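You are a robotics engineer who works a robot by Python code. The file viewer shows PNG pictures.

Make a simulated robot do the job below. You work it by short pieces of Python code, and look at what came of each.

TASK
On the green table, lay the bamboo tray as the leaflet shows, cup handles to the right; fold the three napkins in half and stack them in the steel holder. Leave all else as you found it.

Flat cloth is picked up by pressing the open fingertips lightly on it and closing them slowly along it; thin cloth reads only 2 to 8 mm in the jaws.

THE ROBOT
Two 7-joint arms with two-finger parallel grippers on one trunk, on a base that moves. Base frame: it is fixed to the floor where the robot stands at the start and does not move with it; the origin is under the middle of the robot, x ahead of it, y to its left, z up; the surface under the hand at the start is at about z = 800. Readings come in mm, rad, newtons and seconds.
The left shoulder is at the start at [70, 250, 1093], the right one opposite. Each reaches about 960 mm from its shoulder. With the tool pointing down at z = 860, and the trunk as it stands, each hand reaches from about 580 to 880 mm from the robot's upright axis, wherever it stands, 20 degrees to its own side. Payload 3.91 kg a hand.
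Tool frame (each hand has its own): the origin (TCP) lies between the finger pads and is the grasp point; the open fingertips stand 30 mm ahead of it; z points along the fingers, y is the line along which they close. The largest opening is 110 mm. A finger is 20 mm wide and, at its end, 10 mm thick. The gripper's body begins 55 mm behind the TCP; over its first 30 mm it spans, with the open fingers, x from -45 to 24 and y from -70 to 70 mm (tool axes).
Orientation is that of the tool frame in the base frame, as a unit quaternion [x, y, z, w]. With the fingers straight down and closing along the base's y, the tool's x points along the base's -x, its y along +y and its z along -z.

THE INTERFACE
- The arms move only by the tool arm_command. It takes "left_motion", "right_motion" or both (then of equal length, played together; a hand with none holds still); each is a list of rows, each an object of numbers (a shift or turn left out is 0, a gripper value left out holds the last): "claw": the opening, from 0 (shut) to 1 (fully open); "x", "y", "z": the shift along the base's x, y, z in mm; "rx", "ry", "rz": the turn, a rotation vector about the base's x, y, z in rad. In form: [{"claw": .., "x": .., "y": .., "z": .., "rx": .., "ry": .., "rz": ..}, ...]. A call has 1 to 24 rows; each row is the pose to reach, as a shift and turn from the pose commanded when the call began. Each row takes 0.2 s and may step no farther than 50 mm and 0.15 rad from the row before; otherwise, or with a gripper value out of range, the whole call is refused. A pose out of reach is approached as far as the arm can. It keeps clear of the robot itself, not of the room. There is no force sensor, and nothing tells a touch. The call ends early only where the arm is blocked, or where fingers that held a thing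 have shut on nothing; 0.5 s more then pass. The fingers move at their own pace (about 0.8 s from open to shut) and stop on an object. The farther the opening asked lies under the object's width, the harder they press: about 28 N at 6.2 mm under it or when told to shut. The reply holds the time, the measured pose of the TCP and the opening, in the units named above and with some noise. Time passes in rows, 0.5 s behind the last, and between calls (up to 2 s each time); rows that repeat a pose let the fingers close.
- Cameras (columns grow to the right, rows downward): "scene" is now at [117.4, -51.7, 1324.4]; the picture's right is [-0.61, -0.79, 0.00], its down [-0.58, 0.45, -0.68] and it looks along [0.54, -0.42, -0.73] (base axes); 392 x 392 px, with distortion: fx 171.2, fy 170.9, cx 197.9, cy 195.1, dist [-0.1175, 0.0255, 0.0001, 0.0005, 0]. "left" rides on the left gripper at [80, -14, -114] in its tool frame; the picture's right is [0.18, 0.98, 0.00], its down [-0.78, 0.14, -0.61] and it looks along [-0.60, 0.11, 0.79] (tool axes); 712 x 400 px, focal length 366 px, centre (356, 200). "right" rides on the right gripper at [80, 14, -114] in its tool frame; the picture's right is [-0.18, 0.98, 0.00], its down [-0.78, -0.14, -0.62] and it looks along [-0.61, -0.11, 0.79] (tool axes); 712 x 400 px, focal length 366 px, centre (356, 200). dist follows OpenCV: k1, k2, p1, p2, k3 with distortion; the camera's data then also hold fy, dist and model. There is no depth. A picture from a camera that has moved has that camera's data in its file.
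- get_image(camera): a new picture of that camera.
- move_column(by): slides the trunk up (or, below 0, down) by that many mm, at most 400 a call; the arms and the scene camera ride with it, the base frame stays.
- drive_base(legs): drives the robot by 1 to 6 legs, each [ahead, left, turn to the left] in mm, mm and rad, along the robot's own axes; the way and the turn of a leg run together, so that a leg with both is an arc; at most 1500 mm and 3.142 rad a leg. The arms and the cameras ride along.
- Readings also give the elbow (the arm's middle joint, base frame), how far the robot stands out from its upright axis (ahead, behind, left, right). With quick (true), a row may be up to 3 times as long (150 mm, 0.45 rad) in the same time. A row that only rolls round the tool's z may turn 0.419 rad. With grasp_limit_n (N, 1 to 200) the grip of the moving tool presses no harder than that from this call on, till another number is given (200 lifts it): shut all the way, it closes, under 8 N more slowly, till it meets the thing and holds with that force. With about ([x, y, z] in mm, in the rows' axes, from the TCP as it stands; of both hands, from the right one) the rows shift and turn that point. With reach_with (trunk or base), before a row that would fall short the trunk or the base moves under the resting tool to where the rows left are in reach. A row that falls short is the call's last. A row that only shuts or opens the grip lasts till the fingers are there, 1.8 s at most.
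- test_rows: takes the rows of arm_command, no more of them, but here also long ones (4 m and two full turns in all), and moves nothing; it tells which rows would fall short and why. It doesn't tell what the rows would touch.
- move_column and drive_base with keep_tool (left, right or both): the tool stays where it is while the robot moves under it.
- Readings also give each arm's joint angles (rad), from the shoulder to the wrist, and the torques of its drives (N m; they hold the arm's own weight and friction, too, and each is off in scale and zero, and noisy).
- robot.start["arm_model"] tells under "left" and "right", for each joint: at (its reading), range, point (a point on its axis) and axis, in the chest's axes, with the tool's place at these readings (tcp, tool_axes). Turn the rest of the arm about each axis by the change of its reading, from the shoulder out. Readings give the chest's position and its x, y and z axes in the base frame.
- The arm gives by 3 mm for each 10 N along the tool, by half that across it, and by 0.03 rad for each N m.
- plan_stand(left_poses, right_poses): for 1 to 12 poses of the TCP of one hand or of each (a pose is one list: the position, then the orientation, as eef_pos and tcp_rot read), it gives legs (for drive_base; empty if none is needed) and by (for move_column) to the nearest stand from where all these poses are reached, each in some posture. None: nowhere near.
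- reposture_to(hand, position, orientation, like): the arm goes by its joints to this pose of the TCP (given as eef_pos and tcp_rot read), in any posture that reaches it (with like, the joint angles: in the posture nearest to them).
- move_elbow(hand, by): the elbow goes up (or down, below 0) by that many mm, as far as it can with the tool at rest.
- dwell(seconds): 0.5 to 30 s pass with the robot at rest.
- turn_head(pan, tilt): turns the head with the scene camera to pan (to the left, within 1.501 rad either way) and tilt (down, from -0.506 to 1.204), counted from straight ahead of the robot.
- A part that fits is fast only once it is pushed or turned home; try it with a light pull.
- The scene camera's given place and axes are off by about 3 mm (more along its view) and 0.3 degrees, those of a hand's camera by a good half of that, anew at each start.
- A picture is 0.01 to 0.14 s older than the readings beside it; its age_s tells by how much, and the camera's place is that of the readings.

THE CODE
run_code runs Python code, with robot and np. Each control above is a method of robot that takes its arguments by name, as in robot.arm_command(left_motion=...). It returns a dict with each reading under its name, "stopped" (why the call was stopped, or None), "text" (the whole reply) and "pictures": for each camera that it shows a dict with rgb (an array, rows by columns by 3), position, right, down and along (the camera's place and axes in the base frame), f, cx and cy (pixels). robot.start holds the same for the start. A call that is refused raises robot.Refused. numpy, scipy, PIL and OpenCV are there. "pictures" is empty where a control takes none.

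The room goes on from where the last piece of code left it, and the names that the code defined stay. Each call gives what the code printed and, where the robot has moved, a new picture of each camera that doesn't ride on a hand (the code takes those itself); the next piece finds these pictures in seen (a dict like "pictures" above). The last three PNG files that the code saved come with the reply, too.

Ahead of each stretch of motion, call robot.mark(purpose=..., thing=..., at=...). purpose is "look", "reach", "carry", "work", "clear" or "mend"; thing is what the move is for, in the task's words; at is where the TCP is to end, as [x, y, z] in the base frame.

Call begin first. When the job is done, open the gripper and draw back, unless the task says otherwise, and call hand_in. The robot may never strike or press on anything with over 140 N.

Request:
begin()

```text
The code runs in /workdir/runs/start0.
clock: 0.0
left_eef_pos: [494.5, -92.6, 986.7]
left_tcp_rot: [-0.004, 1.0, 0.001, 0.0]
left_gripper_width: 110.0
left_joint angles: [1.576, 0.101, -1.356, 1.665, -1.548, 1.784, -1.567]
left_joint torques: [21.2, -0.97, 8.53, 0.73, 0.1, 0.0, 0.24]
left_elbow: [469.9, 270.9, 1100.1]
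right_eef_pos: [402.6, -567.5, 1028.7]
right_tcp_rot: [0.004, 1.0, 0.0, 0.002]
right_gripper_width: 110.0
right_joint angles: [0.365, 1.984, -0.34, 1.929, 1.95, -1.48, 0.204]
right_joint torques: [4.46, 17.91, 11.6, -1.27, -0.18, 0.26, -0.12]
right_elbow: [32.0, -618.9, 1245.2]
trunk travel left (down, up): [-528.0, 412.0]
robot x, y, heading: [1.7, -2.1, 0.0]
stands out: [540.0, 290.0, 330.0, 700.0]
chest position: [3.2, -2.2, 1093.2]
chest axes: [[1.0, 0.0, -0.003], [0.0, 1.0, 0.0021], [0.003, -0.0021, 1.0]]
head pan, tilt: [-0.656, 0.813]
at 0 s; pictures: scene
```

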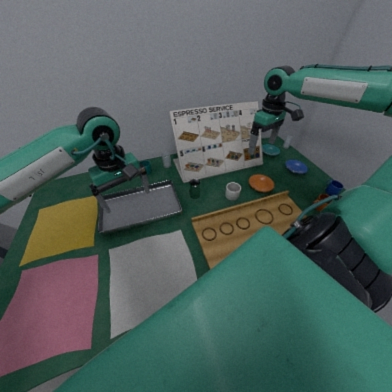

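```python
import cv2, json
from PIL import Image
print(robot.start.keys())
print({k:v for k,v in robot.start.items() if k not in ('pictures','text')})
def save(p,name,s=1):
    im=p['rgb']
    if s!=1: im=cv2.resize(im,None,fx=s,fy=s,interpolation=cv2.INTER_CUBIC)
    Image.fromarray(im).save(name)
P={}
for c in ['scene','left','right']:
    r=robot.get_image(camera=c)
    p=r['pictures'][c]; P[c]=p
    print(c,{k:v for k,v in p.items() if k!='rgb'})
save(P['scene'],'s.png',3);save(P['left'],'l.png',2);save(P['right'],'r.png',2)
```

```text
dict_keys(['stopped', 'text', 'clock', 'left_eef_pos', 'left_tcp_rot', 'left_gripper_width', 'left_joint angles', 'left_joint torques', 'left_elbow', 'right_eef_pos', 'right_tcp_rot', 'right_gripper_width', 'right_joint angles', 'right_joint torques', 'right_elbow', 'trunk travel left (down, up)', 'robot x, y, heading', 'stands out', 'chest position', 'chest axes', 'head pan, tilt', 'pictures', 'arm_model'])
{'stopped': None, 'clock': 0.0, 'left_eef_pos': [494.5, -92.6, 986.7], 'left_tcp_rot': [-0.004, 1.0, 0.001, 0.0], 'left_gripper_width': 110.0, 'left_joint angles': [1.576, 0.101, -1.356, 1.665, -1.548, 1.784, -1.567], 'left_joint torques': [21.2, -0.97, 8.53, 0.73, 0.1, 0.0, 0.24], 'left_elbow': [469.9, 270.9, 1100.1], 'right_eef_pos': [402.6, -567.5, 1028.7], 'right_tcp_rot': [0.004, 1.0, 0.0, 0.002], 'right_gripper_width': 110.0, 'right_joint angles': [0.365, 1.984, -0.34, 1.929, 1.95, -1.48, 0.204], 'right_joint torques': [4.46, 17.91, 11.6, -1.27, -0.18, 0.26, -0.12], 'right_elbow': [32.0, -618.9, 1245.2], 'trunk travel left (down, up)': [-528.0, 412.0], 'robot x, y, heading': [1.7, -2.1, 0.0], 'stands out': [540.0, 290.0, 330.0, 700.0], 'chest position': [3.2, -2.2, 1093.2], 'chest axes': [[1.0, 0.0, -0.003], [0.0, 1.0, 0.0021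], [0.003, -0.0021, 1.0]], 'head pan, tilt': [-0.656, 0.813], 'arm_model': {'left': {'at': [1.57603, 0.10158, -1.35664, 1.66522, -1.54723, 1.78338, -1.56661], 'range': [[-1.15192, 2.96706], [-0.40143, 2.56563], [-2.56563, 2.56563], [0.03491, 2.51327], [-2.86234, 2.86234], [-2.00713, 2.00713], [-3.00197, 3.00197]], 'point': [[66.7, 176.7, 0.2], [66.7, 252.3, 0.0], [186.1, 264.5, 1.0], [466.5, 273.5, 7.5], [486.9, 158.0, 33.4], [487.7, -87.8, 87.1], [488.0, -87.9, 32.1]], 'axis': [[0.0, -1.0, 0.0021], [-0.0082, 0.0021, 1.0], [-0.9948, -0.1014, -0.008], [0.0296, -0.2134, -0.9765], [-0.003, 0.9769, -0.2136], [1.0, 0.0043, 0.0053], [-0.0053, 0.0027, 1.0]], 'slides': [False, False, False, False, False, False, False], 'tcp': [488.7, -88.3, -102.9], 'tool_axes': [[-0.9999, -0.0085, -0.0053], [-0.0085, 1.0, -0.0028], [0.0053, -0.0027, -1.0]]}, 'right': {'at': [0.36547, 1.98514, -0.34069, 1.92807, 1.94866, -1.48056, 0.20455], 'range': [[-1.15192, 2.96706], [-0.40143, 2.56563], [-2.56563, 2.56563], [0.03491, 2.51327], [-2.86234, 2.86234], [-2.00713, 2.00713], [-3.00197, 3.00197]], 'point': [[66.7, -172.1, 0.9], [66.7, -247.7, 1.1], [49.3, -357.4, 46.4], [28.4, -616.2, 153.2], [148.4, -611.3, 151.0], [394.4, -562.5, 130.7], [394.9, -562.7, 75.7]], 'axis': [[0.0, -1.0, 0.0021], [-0.9328, -0.0008, -0.3603], [-0.1451, -0.9146, 0.3775], [0.0008, 0.3814, 0.9244], [0.9777, 0.1939, -0.0809], [0.195, -0.9808, 0.0054], [0.0101, -0.0035, -0.9999]], 'slides': [False, False, False, False, False, False, False], 'tcp': [396.3, -563.2, -59.3], 'tool_axes': [[-0.9999, 0.0083, -0.0101], [0.0084, 1.0, -0.0034], [0.0101, -0.0035, -0.9999]]}}}
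scene {'position': array([ 117.4,  -51.7, 1324.4]), 'right': array([-6.103e-01, -7.922e-01,  2.000e-04]), 'down': array([-0.5779,  0.445 , -0.6841]), 'along': array([ 0.5419, -0.4176, -0.7294]), 'f': 171.2, 'cx': 197.9, 'cy': 195.1, 'fy': 170.9, 'dist': array([-1.175e-01,  2.550e-02,  1.000e-04,  5.000e-04,  0.000e+00]), 'model': 'radial', 'age_s': 0.083}
left {'position': array([ 415.3, -107.3, 1099. ]), 'right': array([-0.1871,  0.9823,  0.003 ]), 'down': array([0.7755, 0.1458, 0.6144]), 'along': array([ 0.603 ,  0.1172, -0.7891]), 'f': 365.8, 'cx': 356.0, 'cy': 200.0, 'age_s': 0.085}
right {'position': array([ 322.4, -553.7, 1141.9]), 'right': array([0.186 , 0.9826, 0.002 ]), 'down': array([ 0.7728, -0.1476,  0.6172]), 'along': array([ 0.6068, -0.1132, -0.7868]), 'f': 365.8, 'cx': 356.0, 'cy': 200.0, 'age_s': 0.072}
at 0 s; pictures: s.png, l.png, r.png
```

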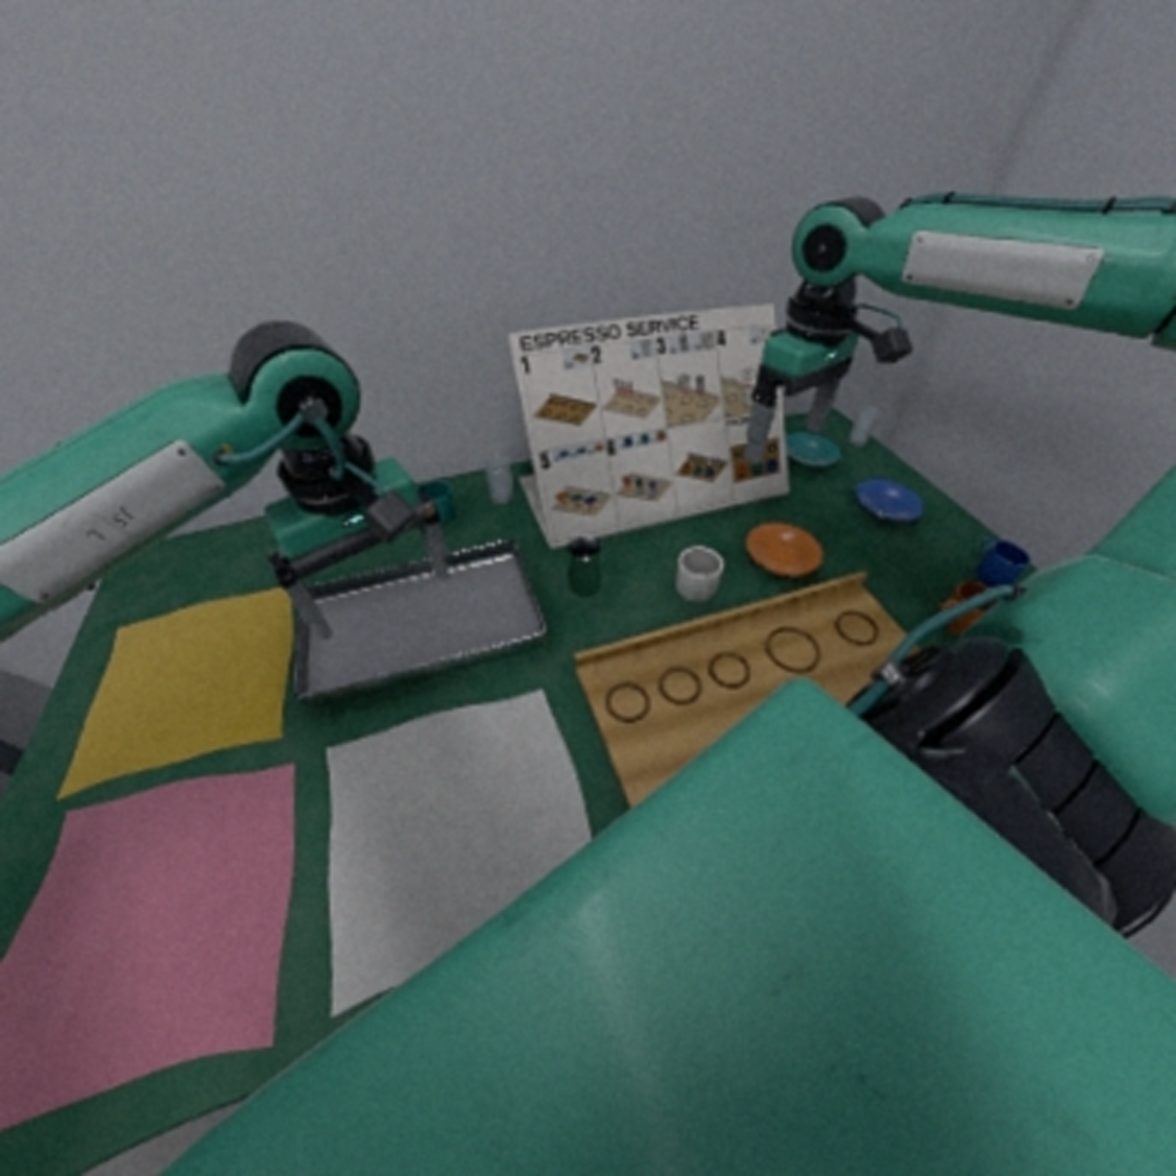

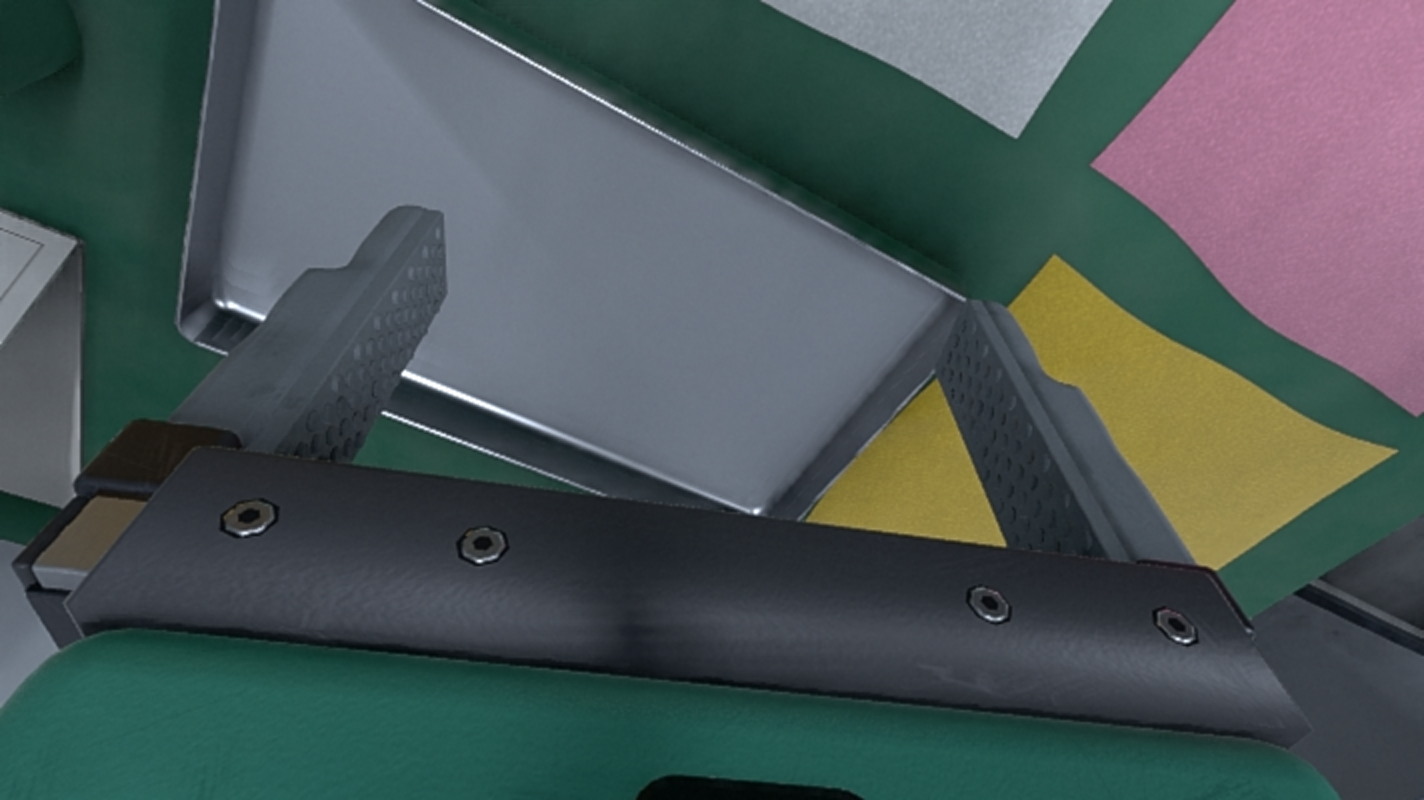

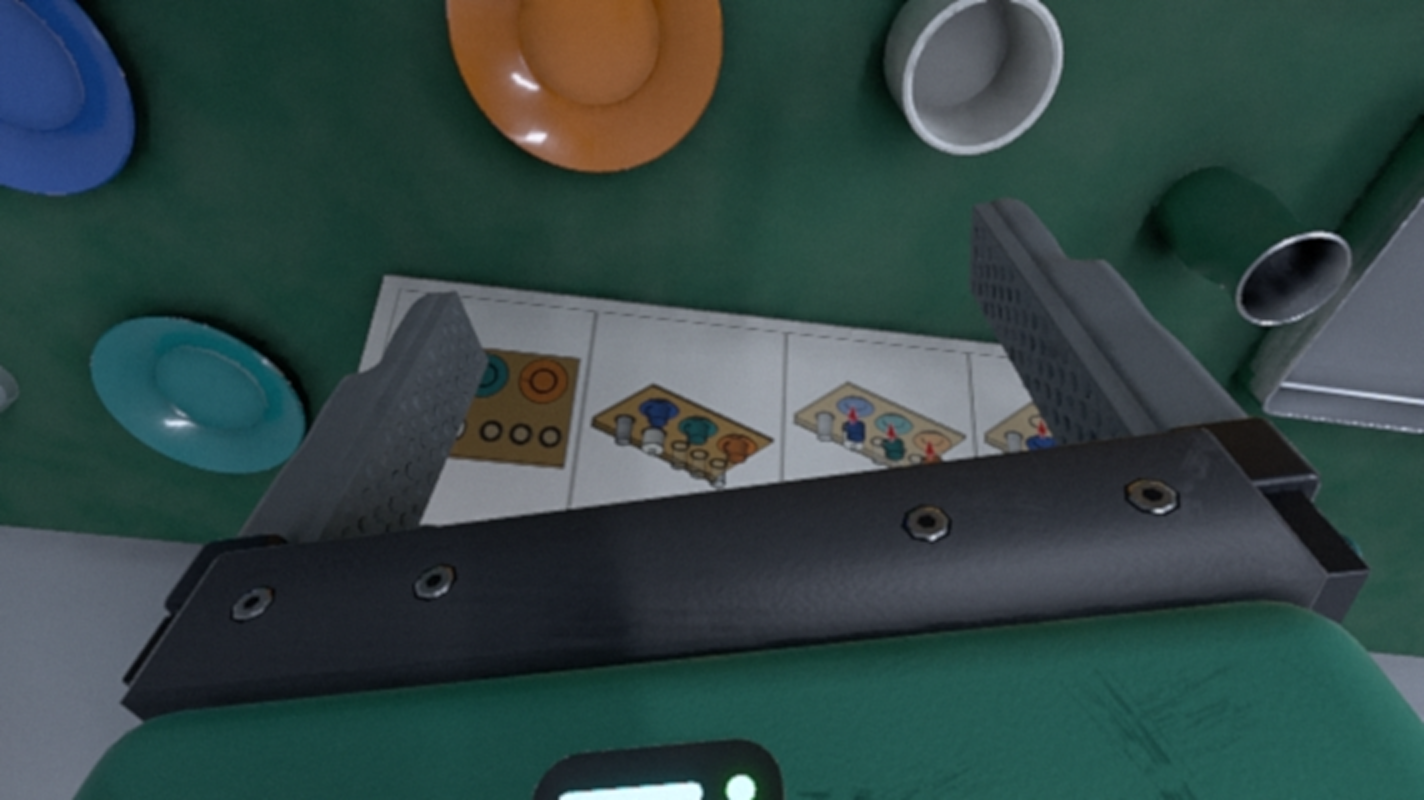

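```python
from scipy.spatial.transform import Rotation as Rot
def grab(c,n=6):
    ps=[robot.get_image(camera=c)['pictures'][c] for i in range(n)]
    p=dict(ps[-1]); p['rgb']=np.clip(np.mean([q['rgb'].astype(float) for q in ps],0)+.5,0,255).astype(np.uint8)
    for k in ['position','right','down','along']:
        p[k]=np.mean([q[k] for q in ps],0)
    return p
def KD(p):
    K=np.array([[p['f'],0,p['cx']],[0,p.get('fy',p['f']),p['cy']],[0,0,1.]])
    return K,np.array(p.get('dist',np.zeros(5)),float)
def RM(p): return np.array([p['right'],p['down'],p['along']],float)
def proj(p,X):
    X=np.atleast_2d(np.array(X,float)); c=(X-p['position'])@RM(p).T
    K,D=KD(p); z=np.where(c[:,2]>1,c[:,2],np.nan)
    x=c[:,0]/z;y=c[:,1]/z; r2=x*x+y*y
    k=1+D[0]*r2+D[1]*r2**2+D[4]*r2**3
    xd=x*k+2*D[2]*x*y+D[3]*(r2+2*x*x); yd=y*k+D[2]*(r2+2*y*y)+2*D[3]*x*y
    return np.stack([K[0,0]*xd+K[0,2],K[1,1]*yd+K[1,2]],1)
def ray(p,uv):
    K,D=KD(p); uv=np.atleast_2d(np.array(uv,float))
    n=cv2.undistortPointsIter(uv.reshape(-1,1,2),K,D,None,None,(cv2.TERM_CRITERIA_COUNT|cv2.TERM_CRITERIA_EPS,100,1e-9)).reshape(-1,2)
    d=np.c_[n,np.ones(len(n))]@RM(p); return d/np.linalg.norm(d,axis=1)[:,None]
def hit(p,uv,z=800):
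    d=ray(p,uv); t=(z-p['position'][2])/d[:,2]; return p['position']+d*t[:,None]
def tri(obs):
    A=np.zeros((3,3));b=np.zeros(3)
    for p,uv in obs:
        d=ray(p,uv)[0];M=np.eye(3)-np.outer(d,d);A+=M;b+=M@p['position']
    X=np.linalg.solve(A,b)
    return X,[np.round(proj(p,X)[0]-uv,1) for p,uv in obs]
def ortho(p,xr=(-200,900),yr=(-1100,500),z=800,s=0.8,grid=100):
    xs=np.arange(xr[1],xr[0],-1/s);ys=np.arange(yr[1],yr[0],-1/s)
    Y,X=np.meshgrid(ys,xs);uv=proj(p,np.c_[X.ravel(),Y.ravel(),np.full(X.size,z)]);uv=np.nan_to_num(uv,nan=-10).astype(np.float32)
    im=cv2.remap(p['rgb'],uv[:,0].reshape(X.shape),uv[:,1].reshape(X.shape),cv2.INTER_CUBIC)
    if grid:
        for x in np.arange(np.ceil(xr[0]/grid)*grid,xr[1],grid):
            r=int((xr[1]-x)*s);im[r:r+1,::4]=255;cv2.putText(im,str(int(x)),(0,r),0,.4,(255,255,0),1)
        for y in np.arange(np.ceil(yr[0]/grid)*grid,yr[1],grid):
            c=int((yr[1]-y)*s);im[::4,c:c+1]=255;cv2.putText(im,str(int(y)),(c,12),0,.4,(255,255,0),1)
    return im
def gam(im,g=0.75): return (255*(im/255.)**g).astype(np.uint8)
S0=grab('scene',12);L0=grab('left');R0=grab('right')
Image.fromarray(gam(ortho(S0))).save('o.png')
im=S0['rgb'][90:230,150:360]
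Image.fromarray(gam(cv2.resize(im,None,fx=7,fy=7,interpolation=cv2.INTER_LANCZOS4))).save('c.png')
```

```text
at 0 s; pictures: o.png, c.png
```

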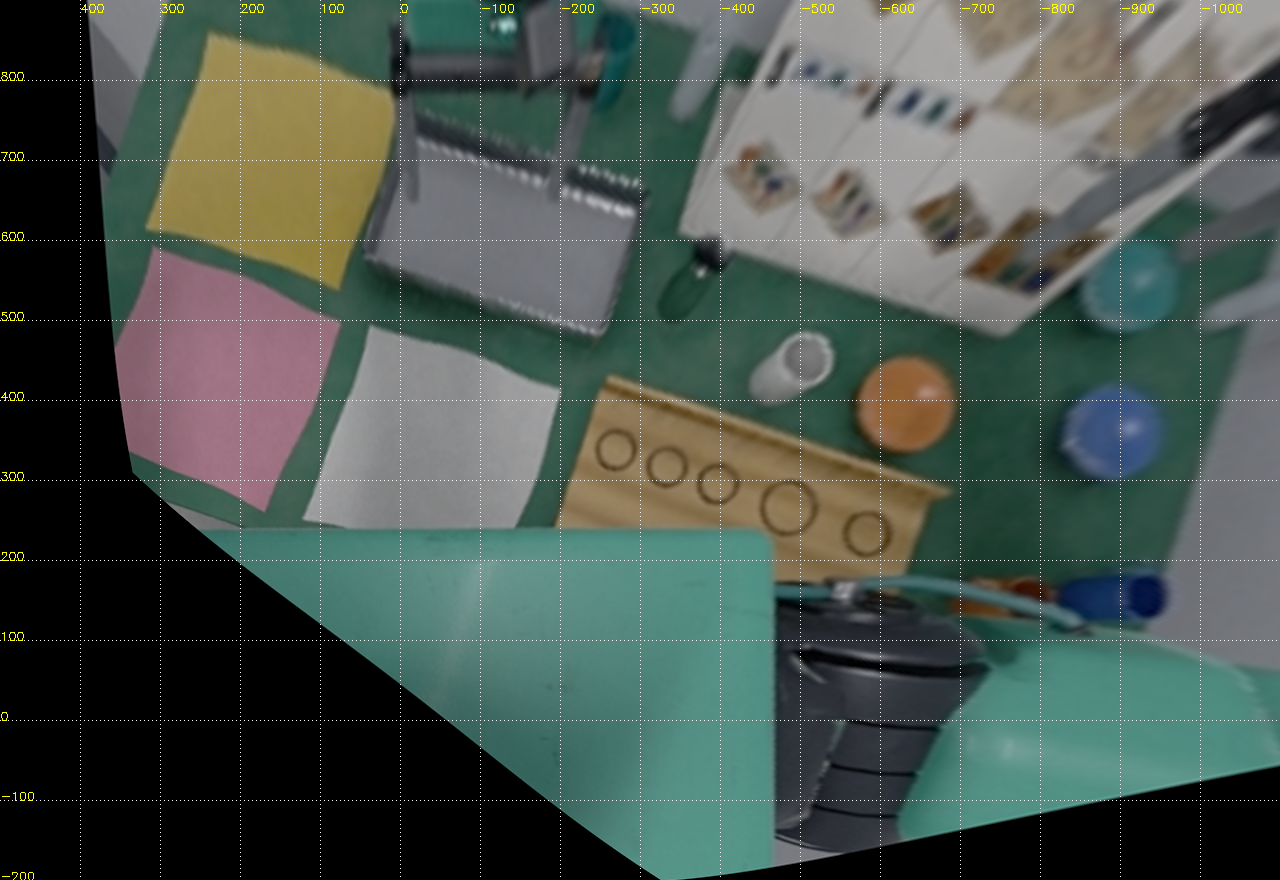

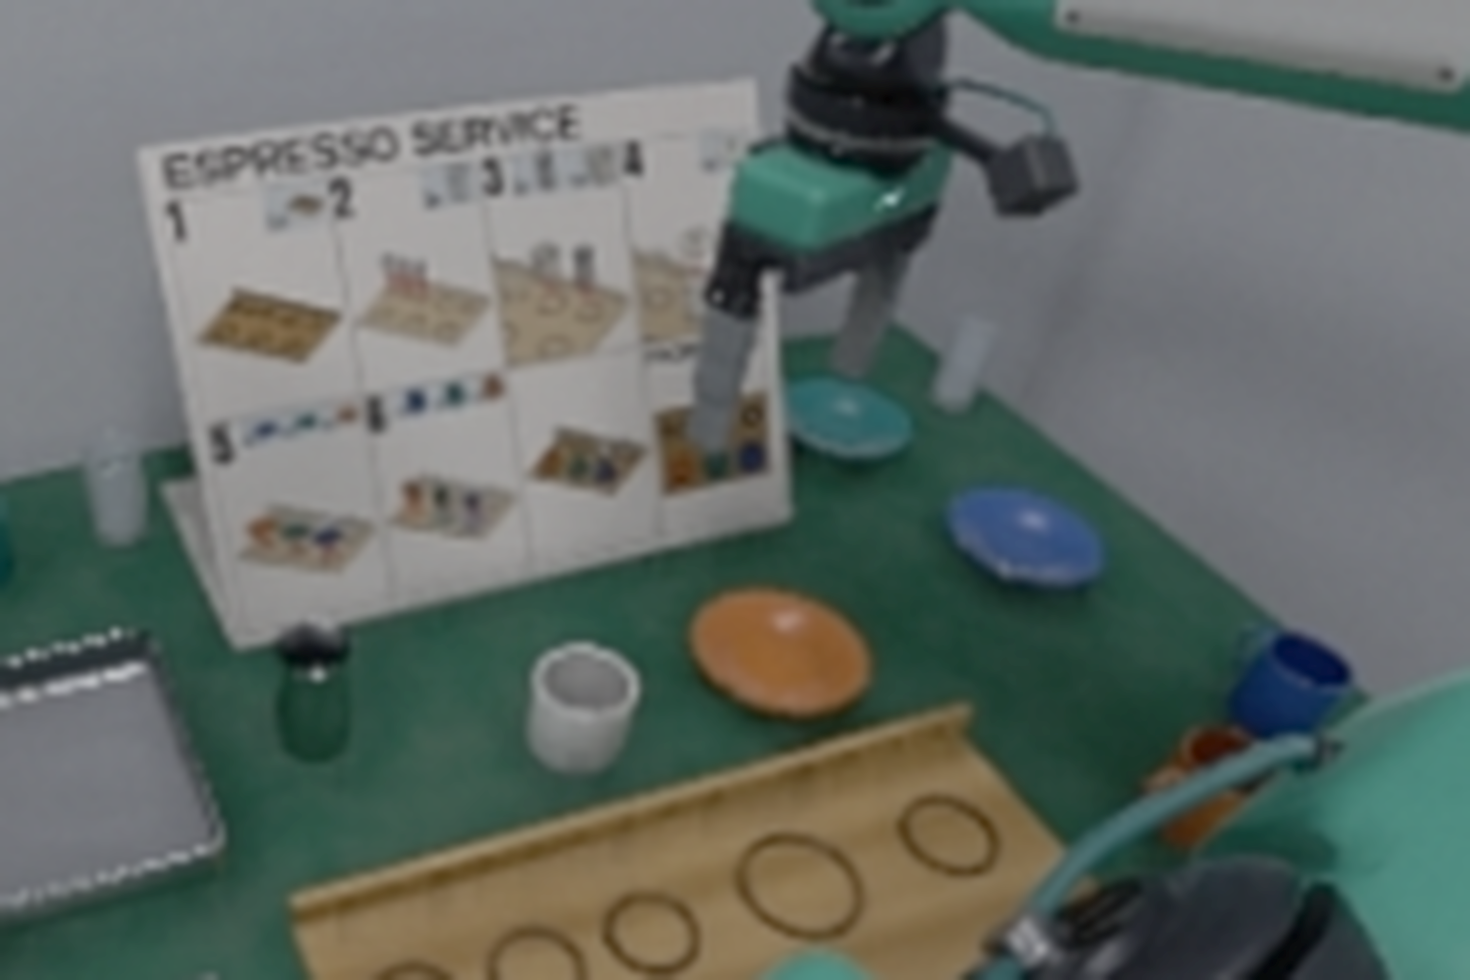

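```python
from scipy.optimize import least_squares
AM=robot.start['arm_model']
def fk_chest(h,q,allpts=False):
    m=AM[h];R=np.eye(3);t=np.zeros(3);pts=[];axs=[]
    for i in range(7):
        a=np.array(m['axis'][i]);a=a/np.linalg.norm(a);p=np.array(m['point'][i])
        pts.append(R@p+t);axs.append(R@a)
        Ri=Rot.from_rotvec(a*(q[i]-m['at'][i])).as_matrix()
        t=R@(p-Ri@p)+t;R=R@Ri
    P=R@np.array(m['tcp'])+t;T=R@np.array(m['tool_axes']).T
    return (P,T,np.array(pts),np.array(axs)) if allpts else (P,T)
def ik_chest(h,P,T,q0,iters=60):
    rg=np.array(AM[h]['range']);q=np.array(q0,float)
    for k in range(iters):
        p,t,pts,axs=fk_chest(h,q,True)
        e=np.r_[(P-p)/300,Rot.from_matrix(T@t.T).as_rotvec()]
        if np.linalg.norm(e)<2e-3: return q,True
        J=np.r_[np.cross(axs,p-pts).T/300,axs.T]
        free=np.ones(7)
        for _ in range(2):
            Jf=J*free
            dq=Jf.T@np.linalg.solve(Jf@Jf.T+1e-3*np.eye(6),e)
            bad=((q>=rg[:,1]-.031)&(dq>0))|((q<=rg[:,0]+.031)&(dq<0))
            if not bad.any():break
            free[bad]=0
        dq*=min(1,.4/(np.abs(dq).max()+1e-9))
        q=np.clip(q+dq,rg[:,0]+.03,rg[:,1]-.03)
    return q,False
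def Rdown(yaw=0,pitch=0,roll=0):
    # yaw about z (deg); pitch>0 fingers lean forward; roll about heading axis
    return (Rot.from_euler('z',yaw,degrees=True)*Rot.from_euler('x',roll,degrees=True)*Rot.from_euler('y',-pitch,degrees=True)).as_matrix()@np.diag([-1.,1,-1])
import time
t0=time.time()
for dz in [0,150,300]:
    print('trunk',dz)
    for x in range(900,150,-100):
        s='%4d '%x
        for y in range(400,-901,-100):
            ok=False
            for q0 in [AM['right']['at'],[1.0,.8,-.8,1.6,1.5,-1.4,0]]:
                q,ok=ik_chest('right',np.array([x,y,830-1093-dz]),Rdown(0),q0,30)
                if ok:break
            s+=' #' if ok else ' .'
        print(s)
print(time.time()-t0)
print(robot.test_rows(right_motion=[{'x':-100,'y':150,'z':-150}])['text'])
```

```text
trunk 0
 900  . . . . . . . . . . . . . .
 800  . . . . . # # # # . . . . .
 700  . . . # # # # # # # # . . .
 600  . . # # # # # # # # # # # .
 500  . . # # # # # # # # # # # .
 400  . . # # # # # # # # # # # #
 300  . . # # # . . . # # # # # #
 200  . . # # # . . . . # # # # #
trunk 150
 900  . . . . . . . . . . . . . .
 800  . . . . . . # # . . . . . .
 700  . . . # # # # # # # # . . .
 600  . . # # # # # # # # # # . .
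 500  . . # # # # # # # # # # # .
 400  . . # # # # # # # # # # # #
 300  . . # # # # # # # # # # # #
 200  . . # # # # . . # # # # # #
trunk 300
 900  . . . . . . . . . . . . . .
 800  . . . . . . . . . . . . . .
 700  . . . . . # # # # . . . . .
 600  . . . # # # # # # # # . . .
 500  . . # # # # # # # # # # . .
 400  . . # # # # # # # # # # # .
 300  . . # # # # # # # # # # # .
 200  . . # # # # # # # # # # # #
3.3180363178253174
every row is in reach
at 0 s; pictures: scene
```

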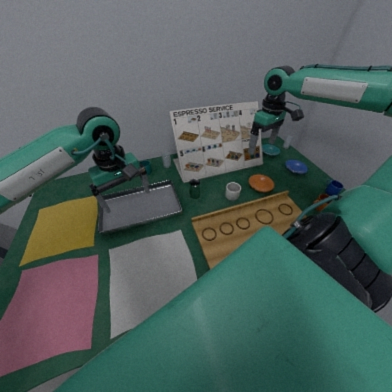

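```python
robot.mark(purpose='look',thing='right end of the green table',at=robot.start['right_eef_pos'])
r=robot.turn_head(pan=-1.45,tilt=0.75)
print(r['text'])
S1=grab('scene',10)
Image.fromarray(gam(cv2.resize(S1['rgb'],None,fx=3,fy=3,interpolation=cv2.INTER_CUBIC))).save('s.png')
```

```text
clock: 1.5
left_eef_pos: [494.5, -92.6, 986.9]
left_tcp_rot: [-0.004, 1.0, 0.001, -0.001]
left_gripper_width: 110.0
left_joint angles: [1.576, 0.101, -1.356, 1.665, -1.546, 1.784, -1.567]
left_joint torques: [21.08, -0.75, 8.17, 1.59, 0.08, -0.01, 0.24]
left_elbow: [469.9, 270.9, 1100.1]
right_eef_pos: [402.2, -567.3, 1028.4]
right_tcp_rot: [0.004, 1.0, 0.001, 0.002]
right_gripper_width: 110.0
right_joint angles: [0.367, 1.984, -0.342, 1.929, 1.95, -1.48, 0.204]
right_joint torques: [4.12, 18.08, 11.19, -1.38, -0.18, 0.3, -0.02]
right_elbow: [32.0, -618.9, 1245.2]
trunk travel left (down, up): [-528.0, 412.0]
robot x, y, heading: [1.7, -2.1, 0.0]
stands out: [540.0, 290.0, 330.0, 700.0]
chest position: [3.2, -2.3, 1093.2]
chest axes: [[1.0, 0.0, -0.003], [0.0, 1.0, 0.0022], [0.003, -0.0022, 1.0]]
head pan, tilt: [-1.447, 0.75]
at 2 s; pictures: scene, s.png
```

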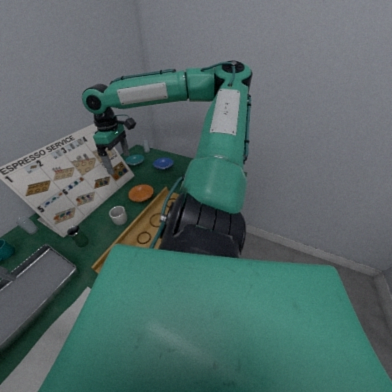

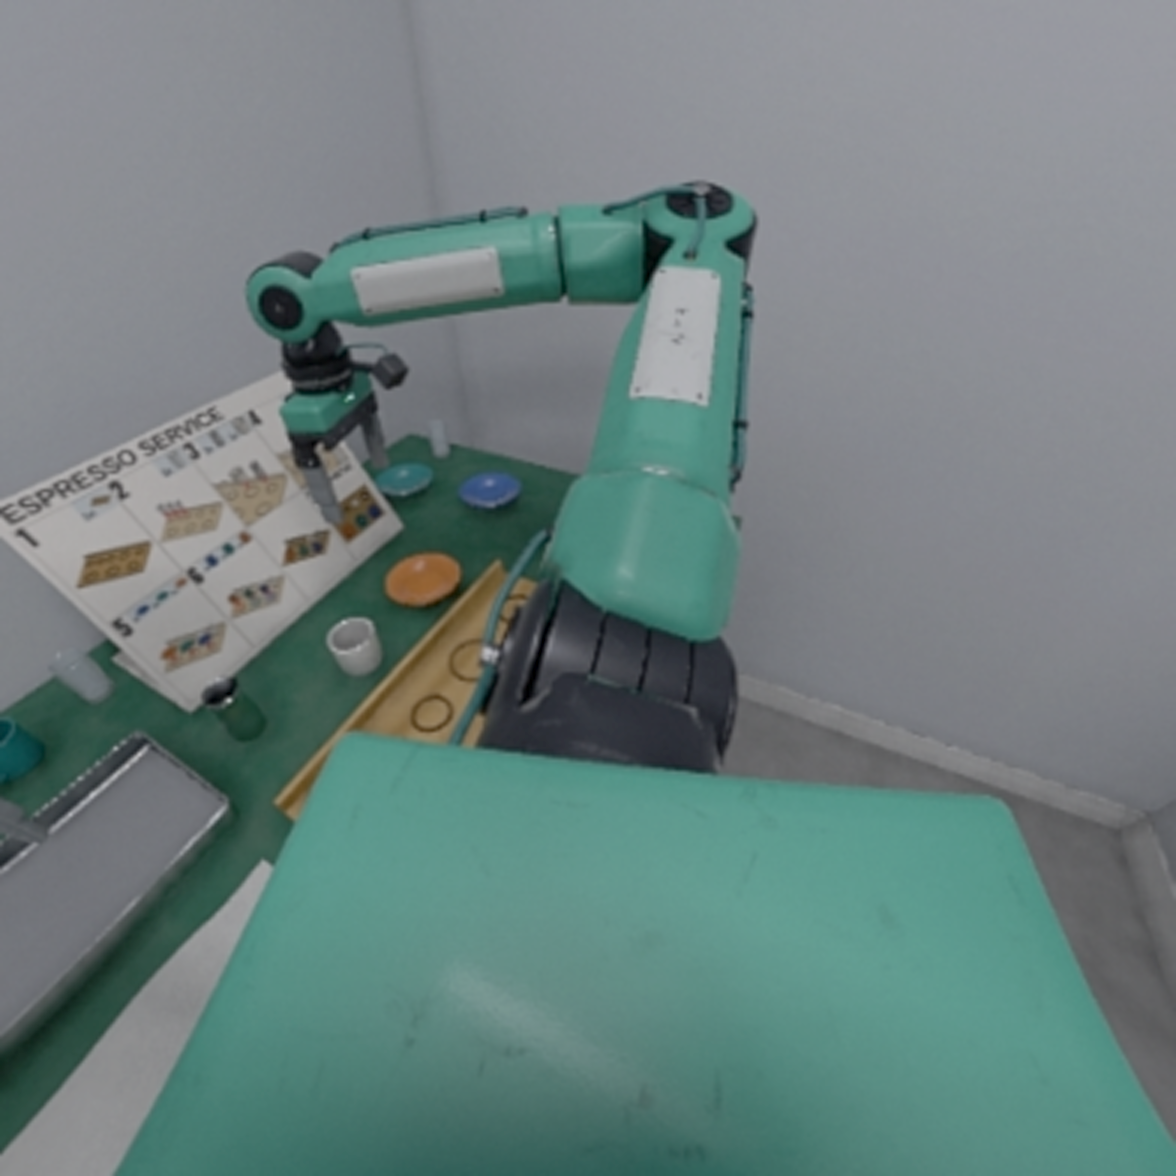

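```python
print(S1['position'])
print(hit(S1,np.array([[745,700],[1125,828],[1176,1000]])/3-1/3,0))
# table frame
TH=np.radians(-17.5);U=np.array([np.cos(TH),np.sin(TH),0]);V=np.array([-np.sin(TH),np.cos(TH),0]);Z=np.array([0,0,1.])
def uv_(X): X=np.atleast_2d(X);return np.round(np.c_[X@U,X@V,X[:,2]],1)
print(uv_(hit(S1,np.array([[745,700],[1125,828],[1176,1000]])/3-1/3,0)))
# leaflet front right corner
print(tri([(S0,np.array([150+792/7-.5,90+518/7-.5])),(R0,np.array([384/2,275/2]))]))
# white napkin far-left corner, pink corner, yellow corners
print(tri([(S0,np.array([329/3-.33,747/3-.33])),(L0,np.array([1018/2,138/2]))]))
print(tri([(S0,np.array([295/3-.33,765/3-.33])),(L0,np.array([1090/2,165/2]))]))
print(tri([(S0,np.array([281/3-.33,738/3-.33])),(L0,np.array([1056/2,254/2]))]))
print(tri([(S0,np.array([59/3-.33,798/3-.33])),(L0,np.array([1398/2,452/2]))]))
print(uv_(hit(S0,np.array([[577,655],[863,575],[630,808],[835,410],[1005,545],[130,545],[0,820],[90,1148],[255,1098],[555,546],[789,492]])/3-1/3,800)))
```

```text
[  64.2  -85.2 1329.7]
[[ -291.30984177 -1040.58143646     0.        ]
 [-1332.68696534  -710.67456508     0.        ]
 [-1193.41669847  -334.45701251     0.        ]]
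[[   35.1 -1080.      0. ]
 [-1057.3 -1078.5     0. ]
 [-1037.6  -677.8     0. ]]
(array([ 474.82126127, -753.92019589,  802.44103171]), [array([0.6, 0.4]), array([2.2, 3. ])])
(array([488.06029151,  32.61812387, 805.21006411]), [array([0.4, 0.1]), array([1. , 1.2])])
(array([496.30869621,  73.61873948, 794.48141143]), [array([0.7, 0.2]), array([1.5, 2.1])])
(array([536.13404093,  76.65784161, 798.36951936]), [array([0.7, 0.2]), array([1.4, 2.2])])
(array([609.31884762, 312.51972377, 803.17750131]), [array([0.4, 0.3]), array([0.4, 1.4])])
[[ 486.5 -122.1  800. ]
 [ 474.8 -563.2  800. ]
 [ 287.7 -110.8  800. ]
 [ 907.1 -860.5  800. ]
 [ 445.3 -848.6  800. ]
 [ 948.2  519.2  800. ]
 [ 484.6  541.7  800. ]
 [ 183.5  362.1  800. ]
 [ 168.1  252.1  800. ]
 [ 688.7 -155.6  800. ]
 [ 684.6 -576.9  800. ]]
at 2 s; pictures: none, as the robot has not moved
```

```python
TH=np.radians(-18.7);U=np.array([np.cos(TH),np.sin(TH),0]);V=np.array([-np.sin(TH),np.cos(TH),0])
def B(u,v,z): return u*U+v*V+z*Z
ST=r
def leg_to(st,xy,th):
    x,y,h=st['robot x, y, heading'];d=np.array(xy[:2])-[x,y];dt=th-h
    a=h+dt/2;c,s=np.cos(a),np.sin(a);k=1/np.sinc(dt/2/np.pi)
    return [float((c*d[0]+s*d[1])*k),float((-s*d[0]+c*d[1])*k),float(dt)]
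def brief(r):
    global ST
    ST=r
    print('t',r['clock'],'stopped',r['stopped'],'base',r['robot x, y, heading'],'chest z',r['chest position'][2])
    for h in ['left','right']:
        print(' ',h,'uvz',uv_(np.array(r[h+'_eef_pos']))[0],'w',r[h+'_gripper_width'],'q',r[h+'_joint angles'],'elb',uv_(np.array(r[h+'_elbow']))[0])
lg=leg_to(ST,B(-80,-240,0),TH);print(lg)
robot.mark(purpose='reach',thing='stand in front of the bamboo tray',at=B(320,-805,1028).tolist())
r=robot.drive_base(legs=[lg]);brief(r)
r=robot.turn_head(pan=-0.15,tilt=0.8);brief(r)
S2=grab('scene',12);L2=grab('left');R2=grab('right')
Image.fromarray(gam(cv2.resize(S2['rgb'],None,fx=3,fy=3,interpolation=cv2.INTER_CUBIC))).save('s.png')
def up(p,s=2): return gam(cv2.resize(p['rgb'][::-1,::-1],None,fx=s,fy=s,interpolation=cv2.INTER_CUBIC))
Image.fromarray(up(L2)).save('l.png');Image.fromarray(up(R2)).save('r.png')
```

```text
[-120.48135797899883, -223.00680653305648, -0.32637657012293964]
t 3.8 stopped None base [-151.8, -202.0, -0.32] chest z 1093.0
  left uvz [ 414.1 -329.9  987. ] w 110.0 q [1.576, 0.099, -1.356, 1.665, -1.546, 1.785, -1.566] elb [ 389.4   34.8 1100. ]
  right uvz [ 323.4 -805.  1028.3] w 110.0 q [0.367, 1.984, -0.342, 1.927, 1.95, -1.48, 0.204] elb [ -47.  -856.3 1244.8]
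t 5.6 stopped None base [-151.7, -202.0, -0.319] chest z 1093.1
  left uvz [ 414.7 -328.8  986.8] w 110.0 q [1.576, 0.099, -1.356, 1.663, -1.546, 1.784, -1.566] elb [ 389.4   34.8 1100. ]
  right uvz [ 324.2 -803.8 1028.5] w 110.0 q [0.367, 1.984, -0.342, 1.927, 1.95, -1.482, 0.204] elb [ -45.8 -856.1 1244.9]
at 6 s; pictures: scene, s.png, l.png, r.png
```

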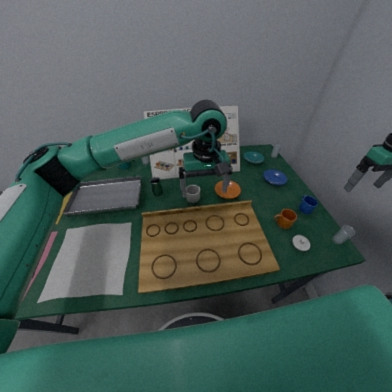

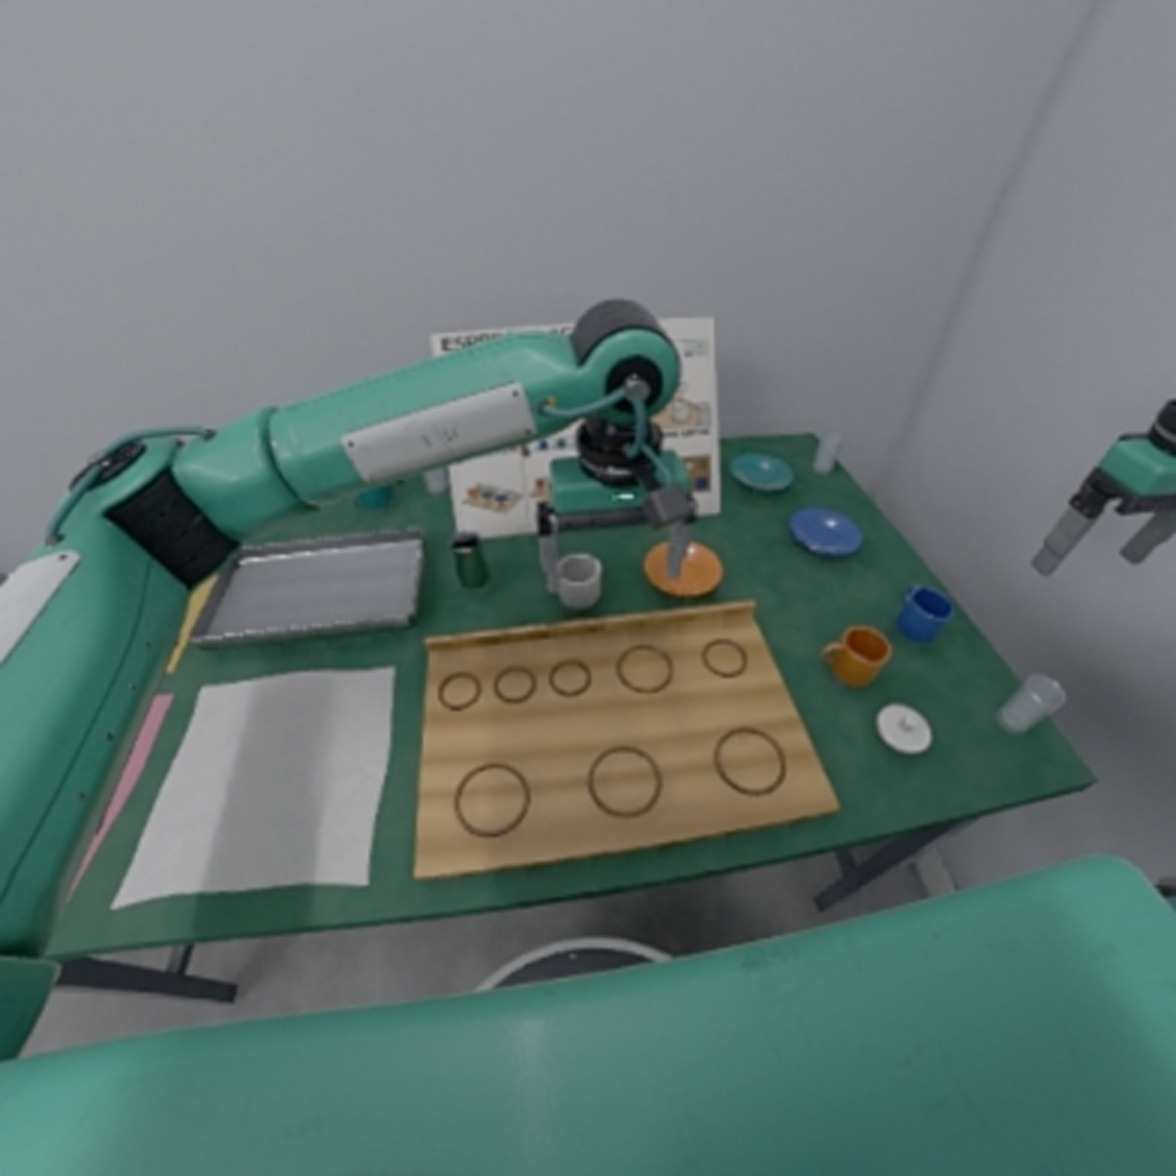

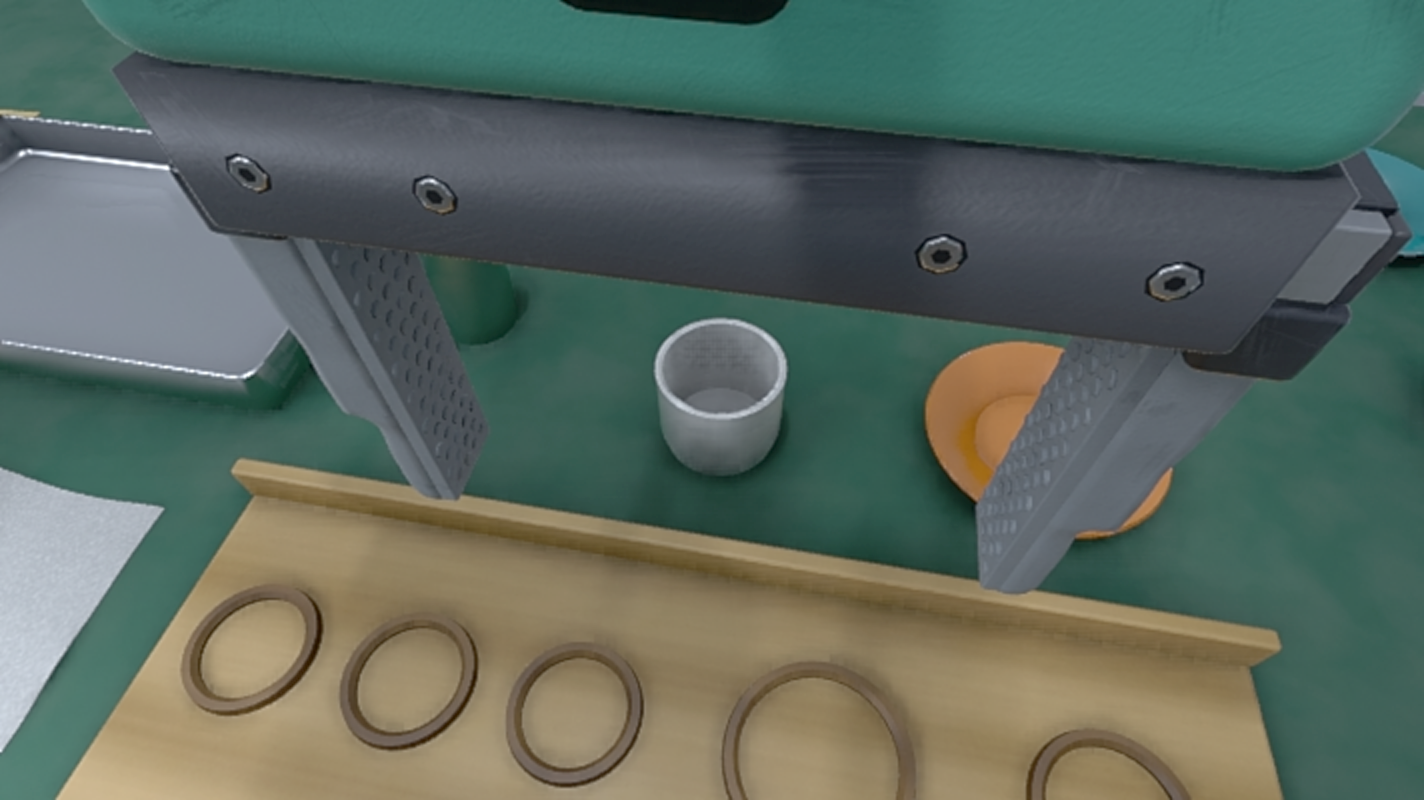

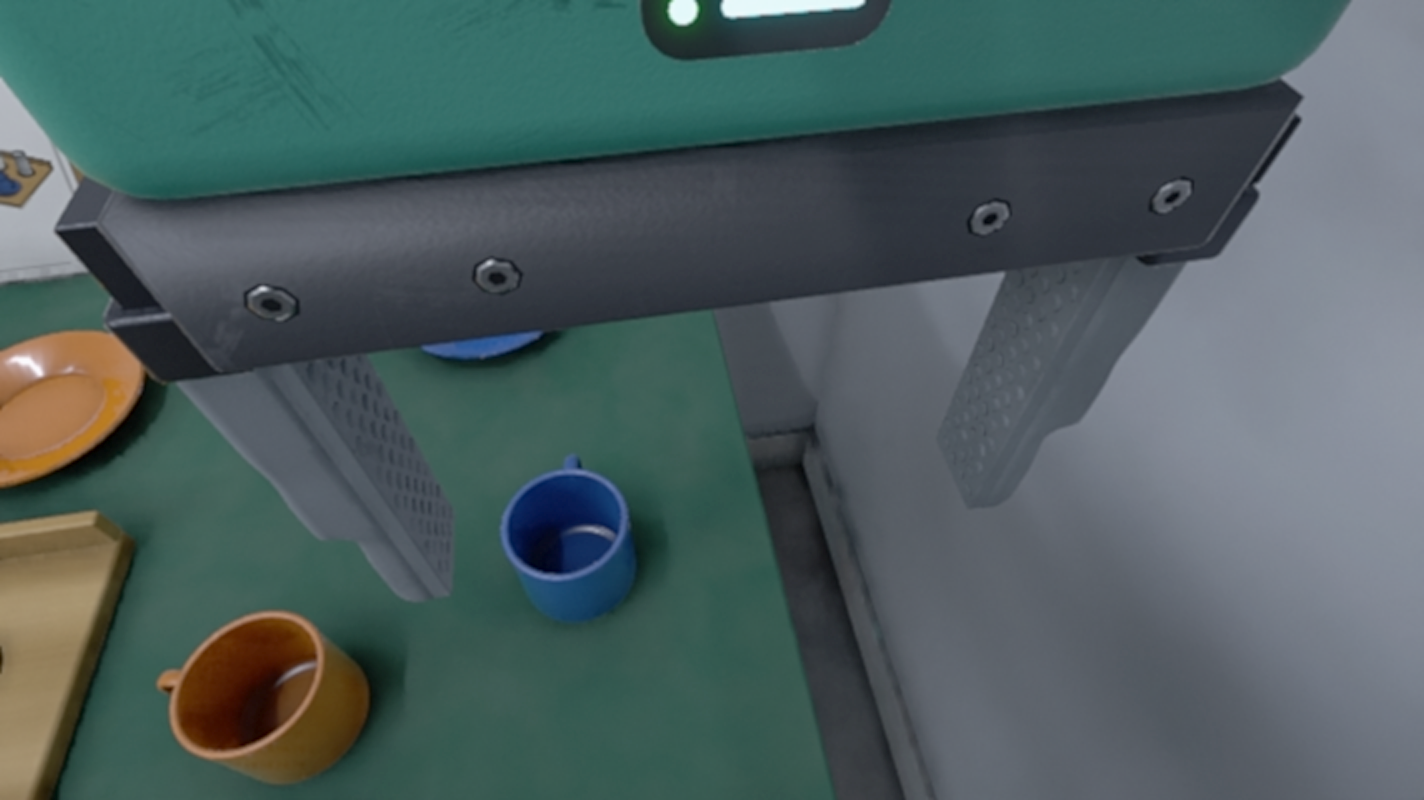

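```python
def orthoT(p,ur=(100,1000),vr=(-950,600),z=800,s=0.9,grid=100):
    us=np.arange(ur[1],ur[0],-1/s);vs=np.arange(vr[1],vr[0],-1/s)
    VV,UU=np.meshgrid(vs,us);X=UU.reshape(-1,1)*U+VV.reshape(-1,1)*V+z*Z
    uv=np.nan_to_num(proj(p,X),nan=-10).astype(np.float32)
    im=gam(cv2.remap(p['rgb'],uv[:,0].reshape(UU.shape),uv[:,1].reshape(UU.shape),cv2.INTER_CUBIC))
    if grid:
        for x in np.arange(np.ceil(ur[0]/grid)*grid,ur[1],grid):
            r=int(round((ur[1]-x)*s));im[r:r+1,::5]=255;cv2.putText(im,str(int(x)),(0,r),0,.4,(255,255,0),1)
        for y in np.arange(np.ceil(vr[0]/grid)*grid,vr[1],grid):
            c=int(round((vr[1]-y)*s));im[::5,c:c+1]=255;cv2.putText(im,str(int(y)),(c,12),0,.4,(255,255,0),1)
    return im
Image.fromarray(orthoT(S2)).save('o.png')
s3=lambda x,y:np.array([x,y])/3-1/3
for a,b in [((510,333),(431,334)),((773,304),(713,317)),((789,492),(720,513)),((555,546),(456,539))]:
    X,e=tri([(S0,s3(*a)),(S2,s3(*b))]);print(uv_(X),e)
def tool_cam(h,P,T):
    if h=='left': o=[80,-14,-114]
    else: o=[80,14,-114]
    return P+T@CAM[h][0],(T@CAM[h][1].T).T
CAM={}
for h,p in [('left',L2),('right',R2)]:
    T=Rot.from_quat(ST[h+'_tcp_rot']).as_matrix();P=np.array(ST[h+'_eef_pos'])
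    CAM[h]=(T.T@(p['position']-P),(T.T@RM(p).T).T);print(CAM[h])
def fakecam(h,P,T):
    c,M=tool_cam(h,P,T);return dict(position=c,right=M[0],down=M[1],along=M[2],f=365.8,cx=356.,cy=200.)
RT=Rot.from_euler('z',TH).as_matrix()
def TT(yaw=0,pitch=0,roll=0): return RT@Rdown(yaw,pitch,roll)
```

```text
[[ 824.2 -130.9 1073.1]] [array([-0. ,  0.1]), array([-0. , -0.1])]
[[ 839.5 -550.7 1069.4]] [array([-0. , -0.1]), array([-0. ,  0.1])]
[[ 687.4 -554.   807.1]] [array([-0. ,  0.2]), array([ 0. , -0.2])]
[[ 653.7 -132.3  833.7]] [array([0. , 0.3]), array([ 0. , -0.3])]
(array([  79.81624217,  -13.80636933, -112.4408807 ]), array([[ 0.17675207,  0.98422878, -0.00165883],
       [-0.77648617,  0.13848278, -0.61474788],
       [-0.60497046,  0.10993967,  0.7887025 ]]))
(array([  79.47385459,   13.29956135, -113.75349711]), array([[-1.78273395e-01,  9.83948250e-01,  8.35897605e-04],
       [-7.76900265e-01, -1.40196542e-01, -6.13766020e-01],
       [-6.03850900e-01, -1.10035095e-01,  7.89401690e-01]]))
at 6 s; pictures: o.png
```

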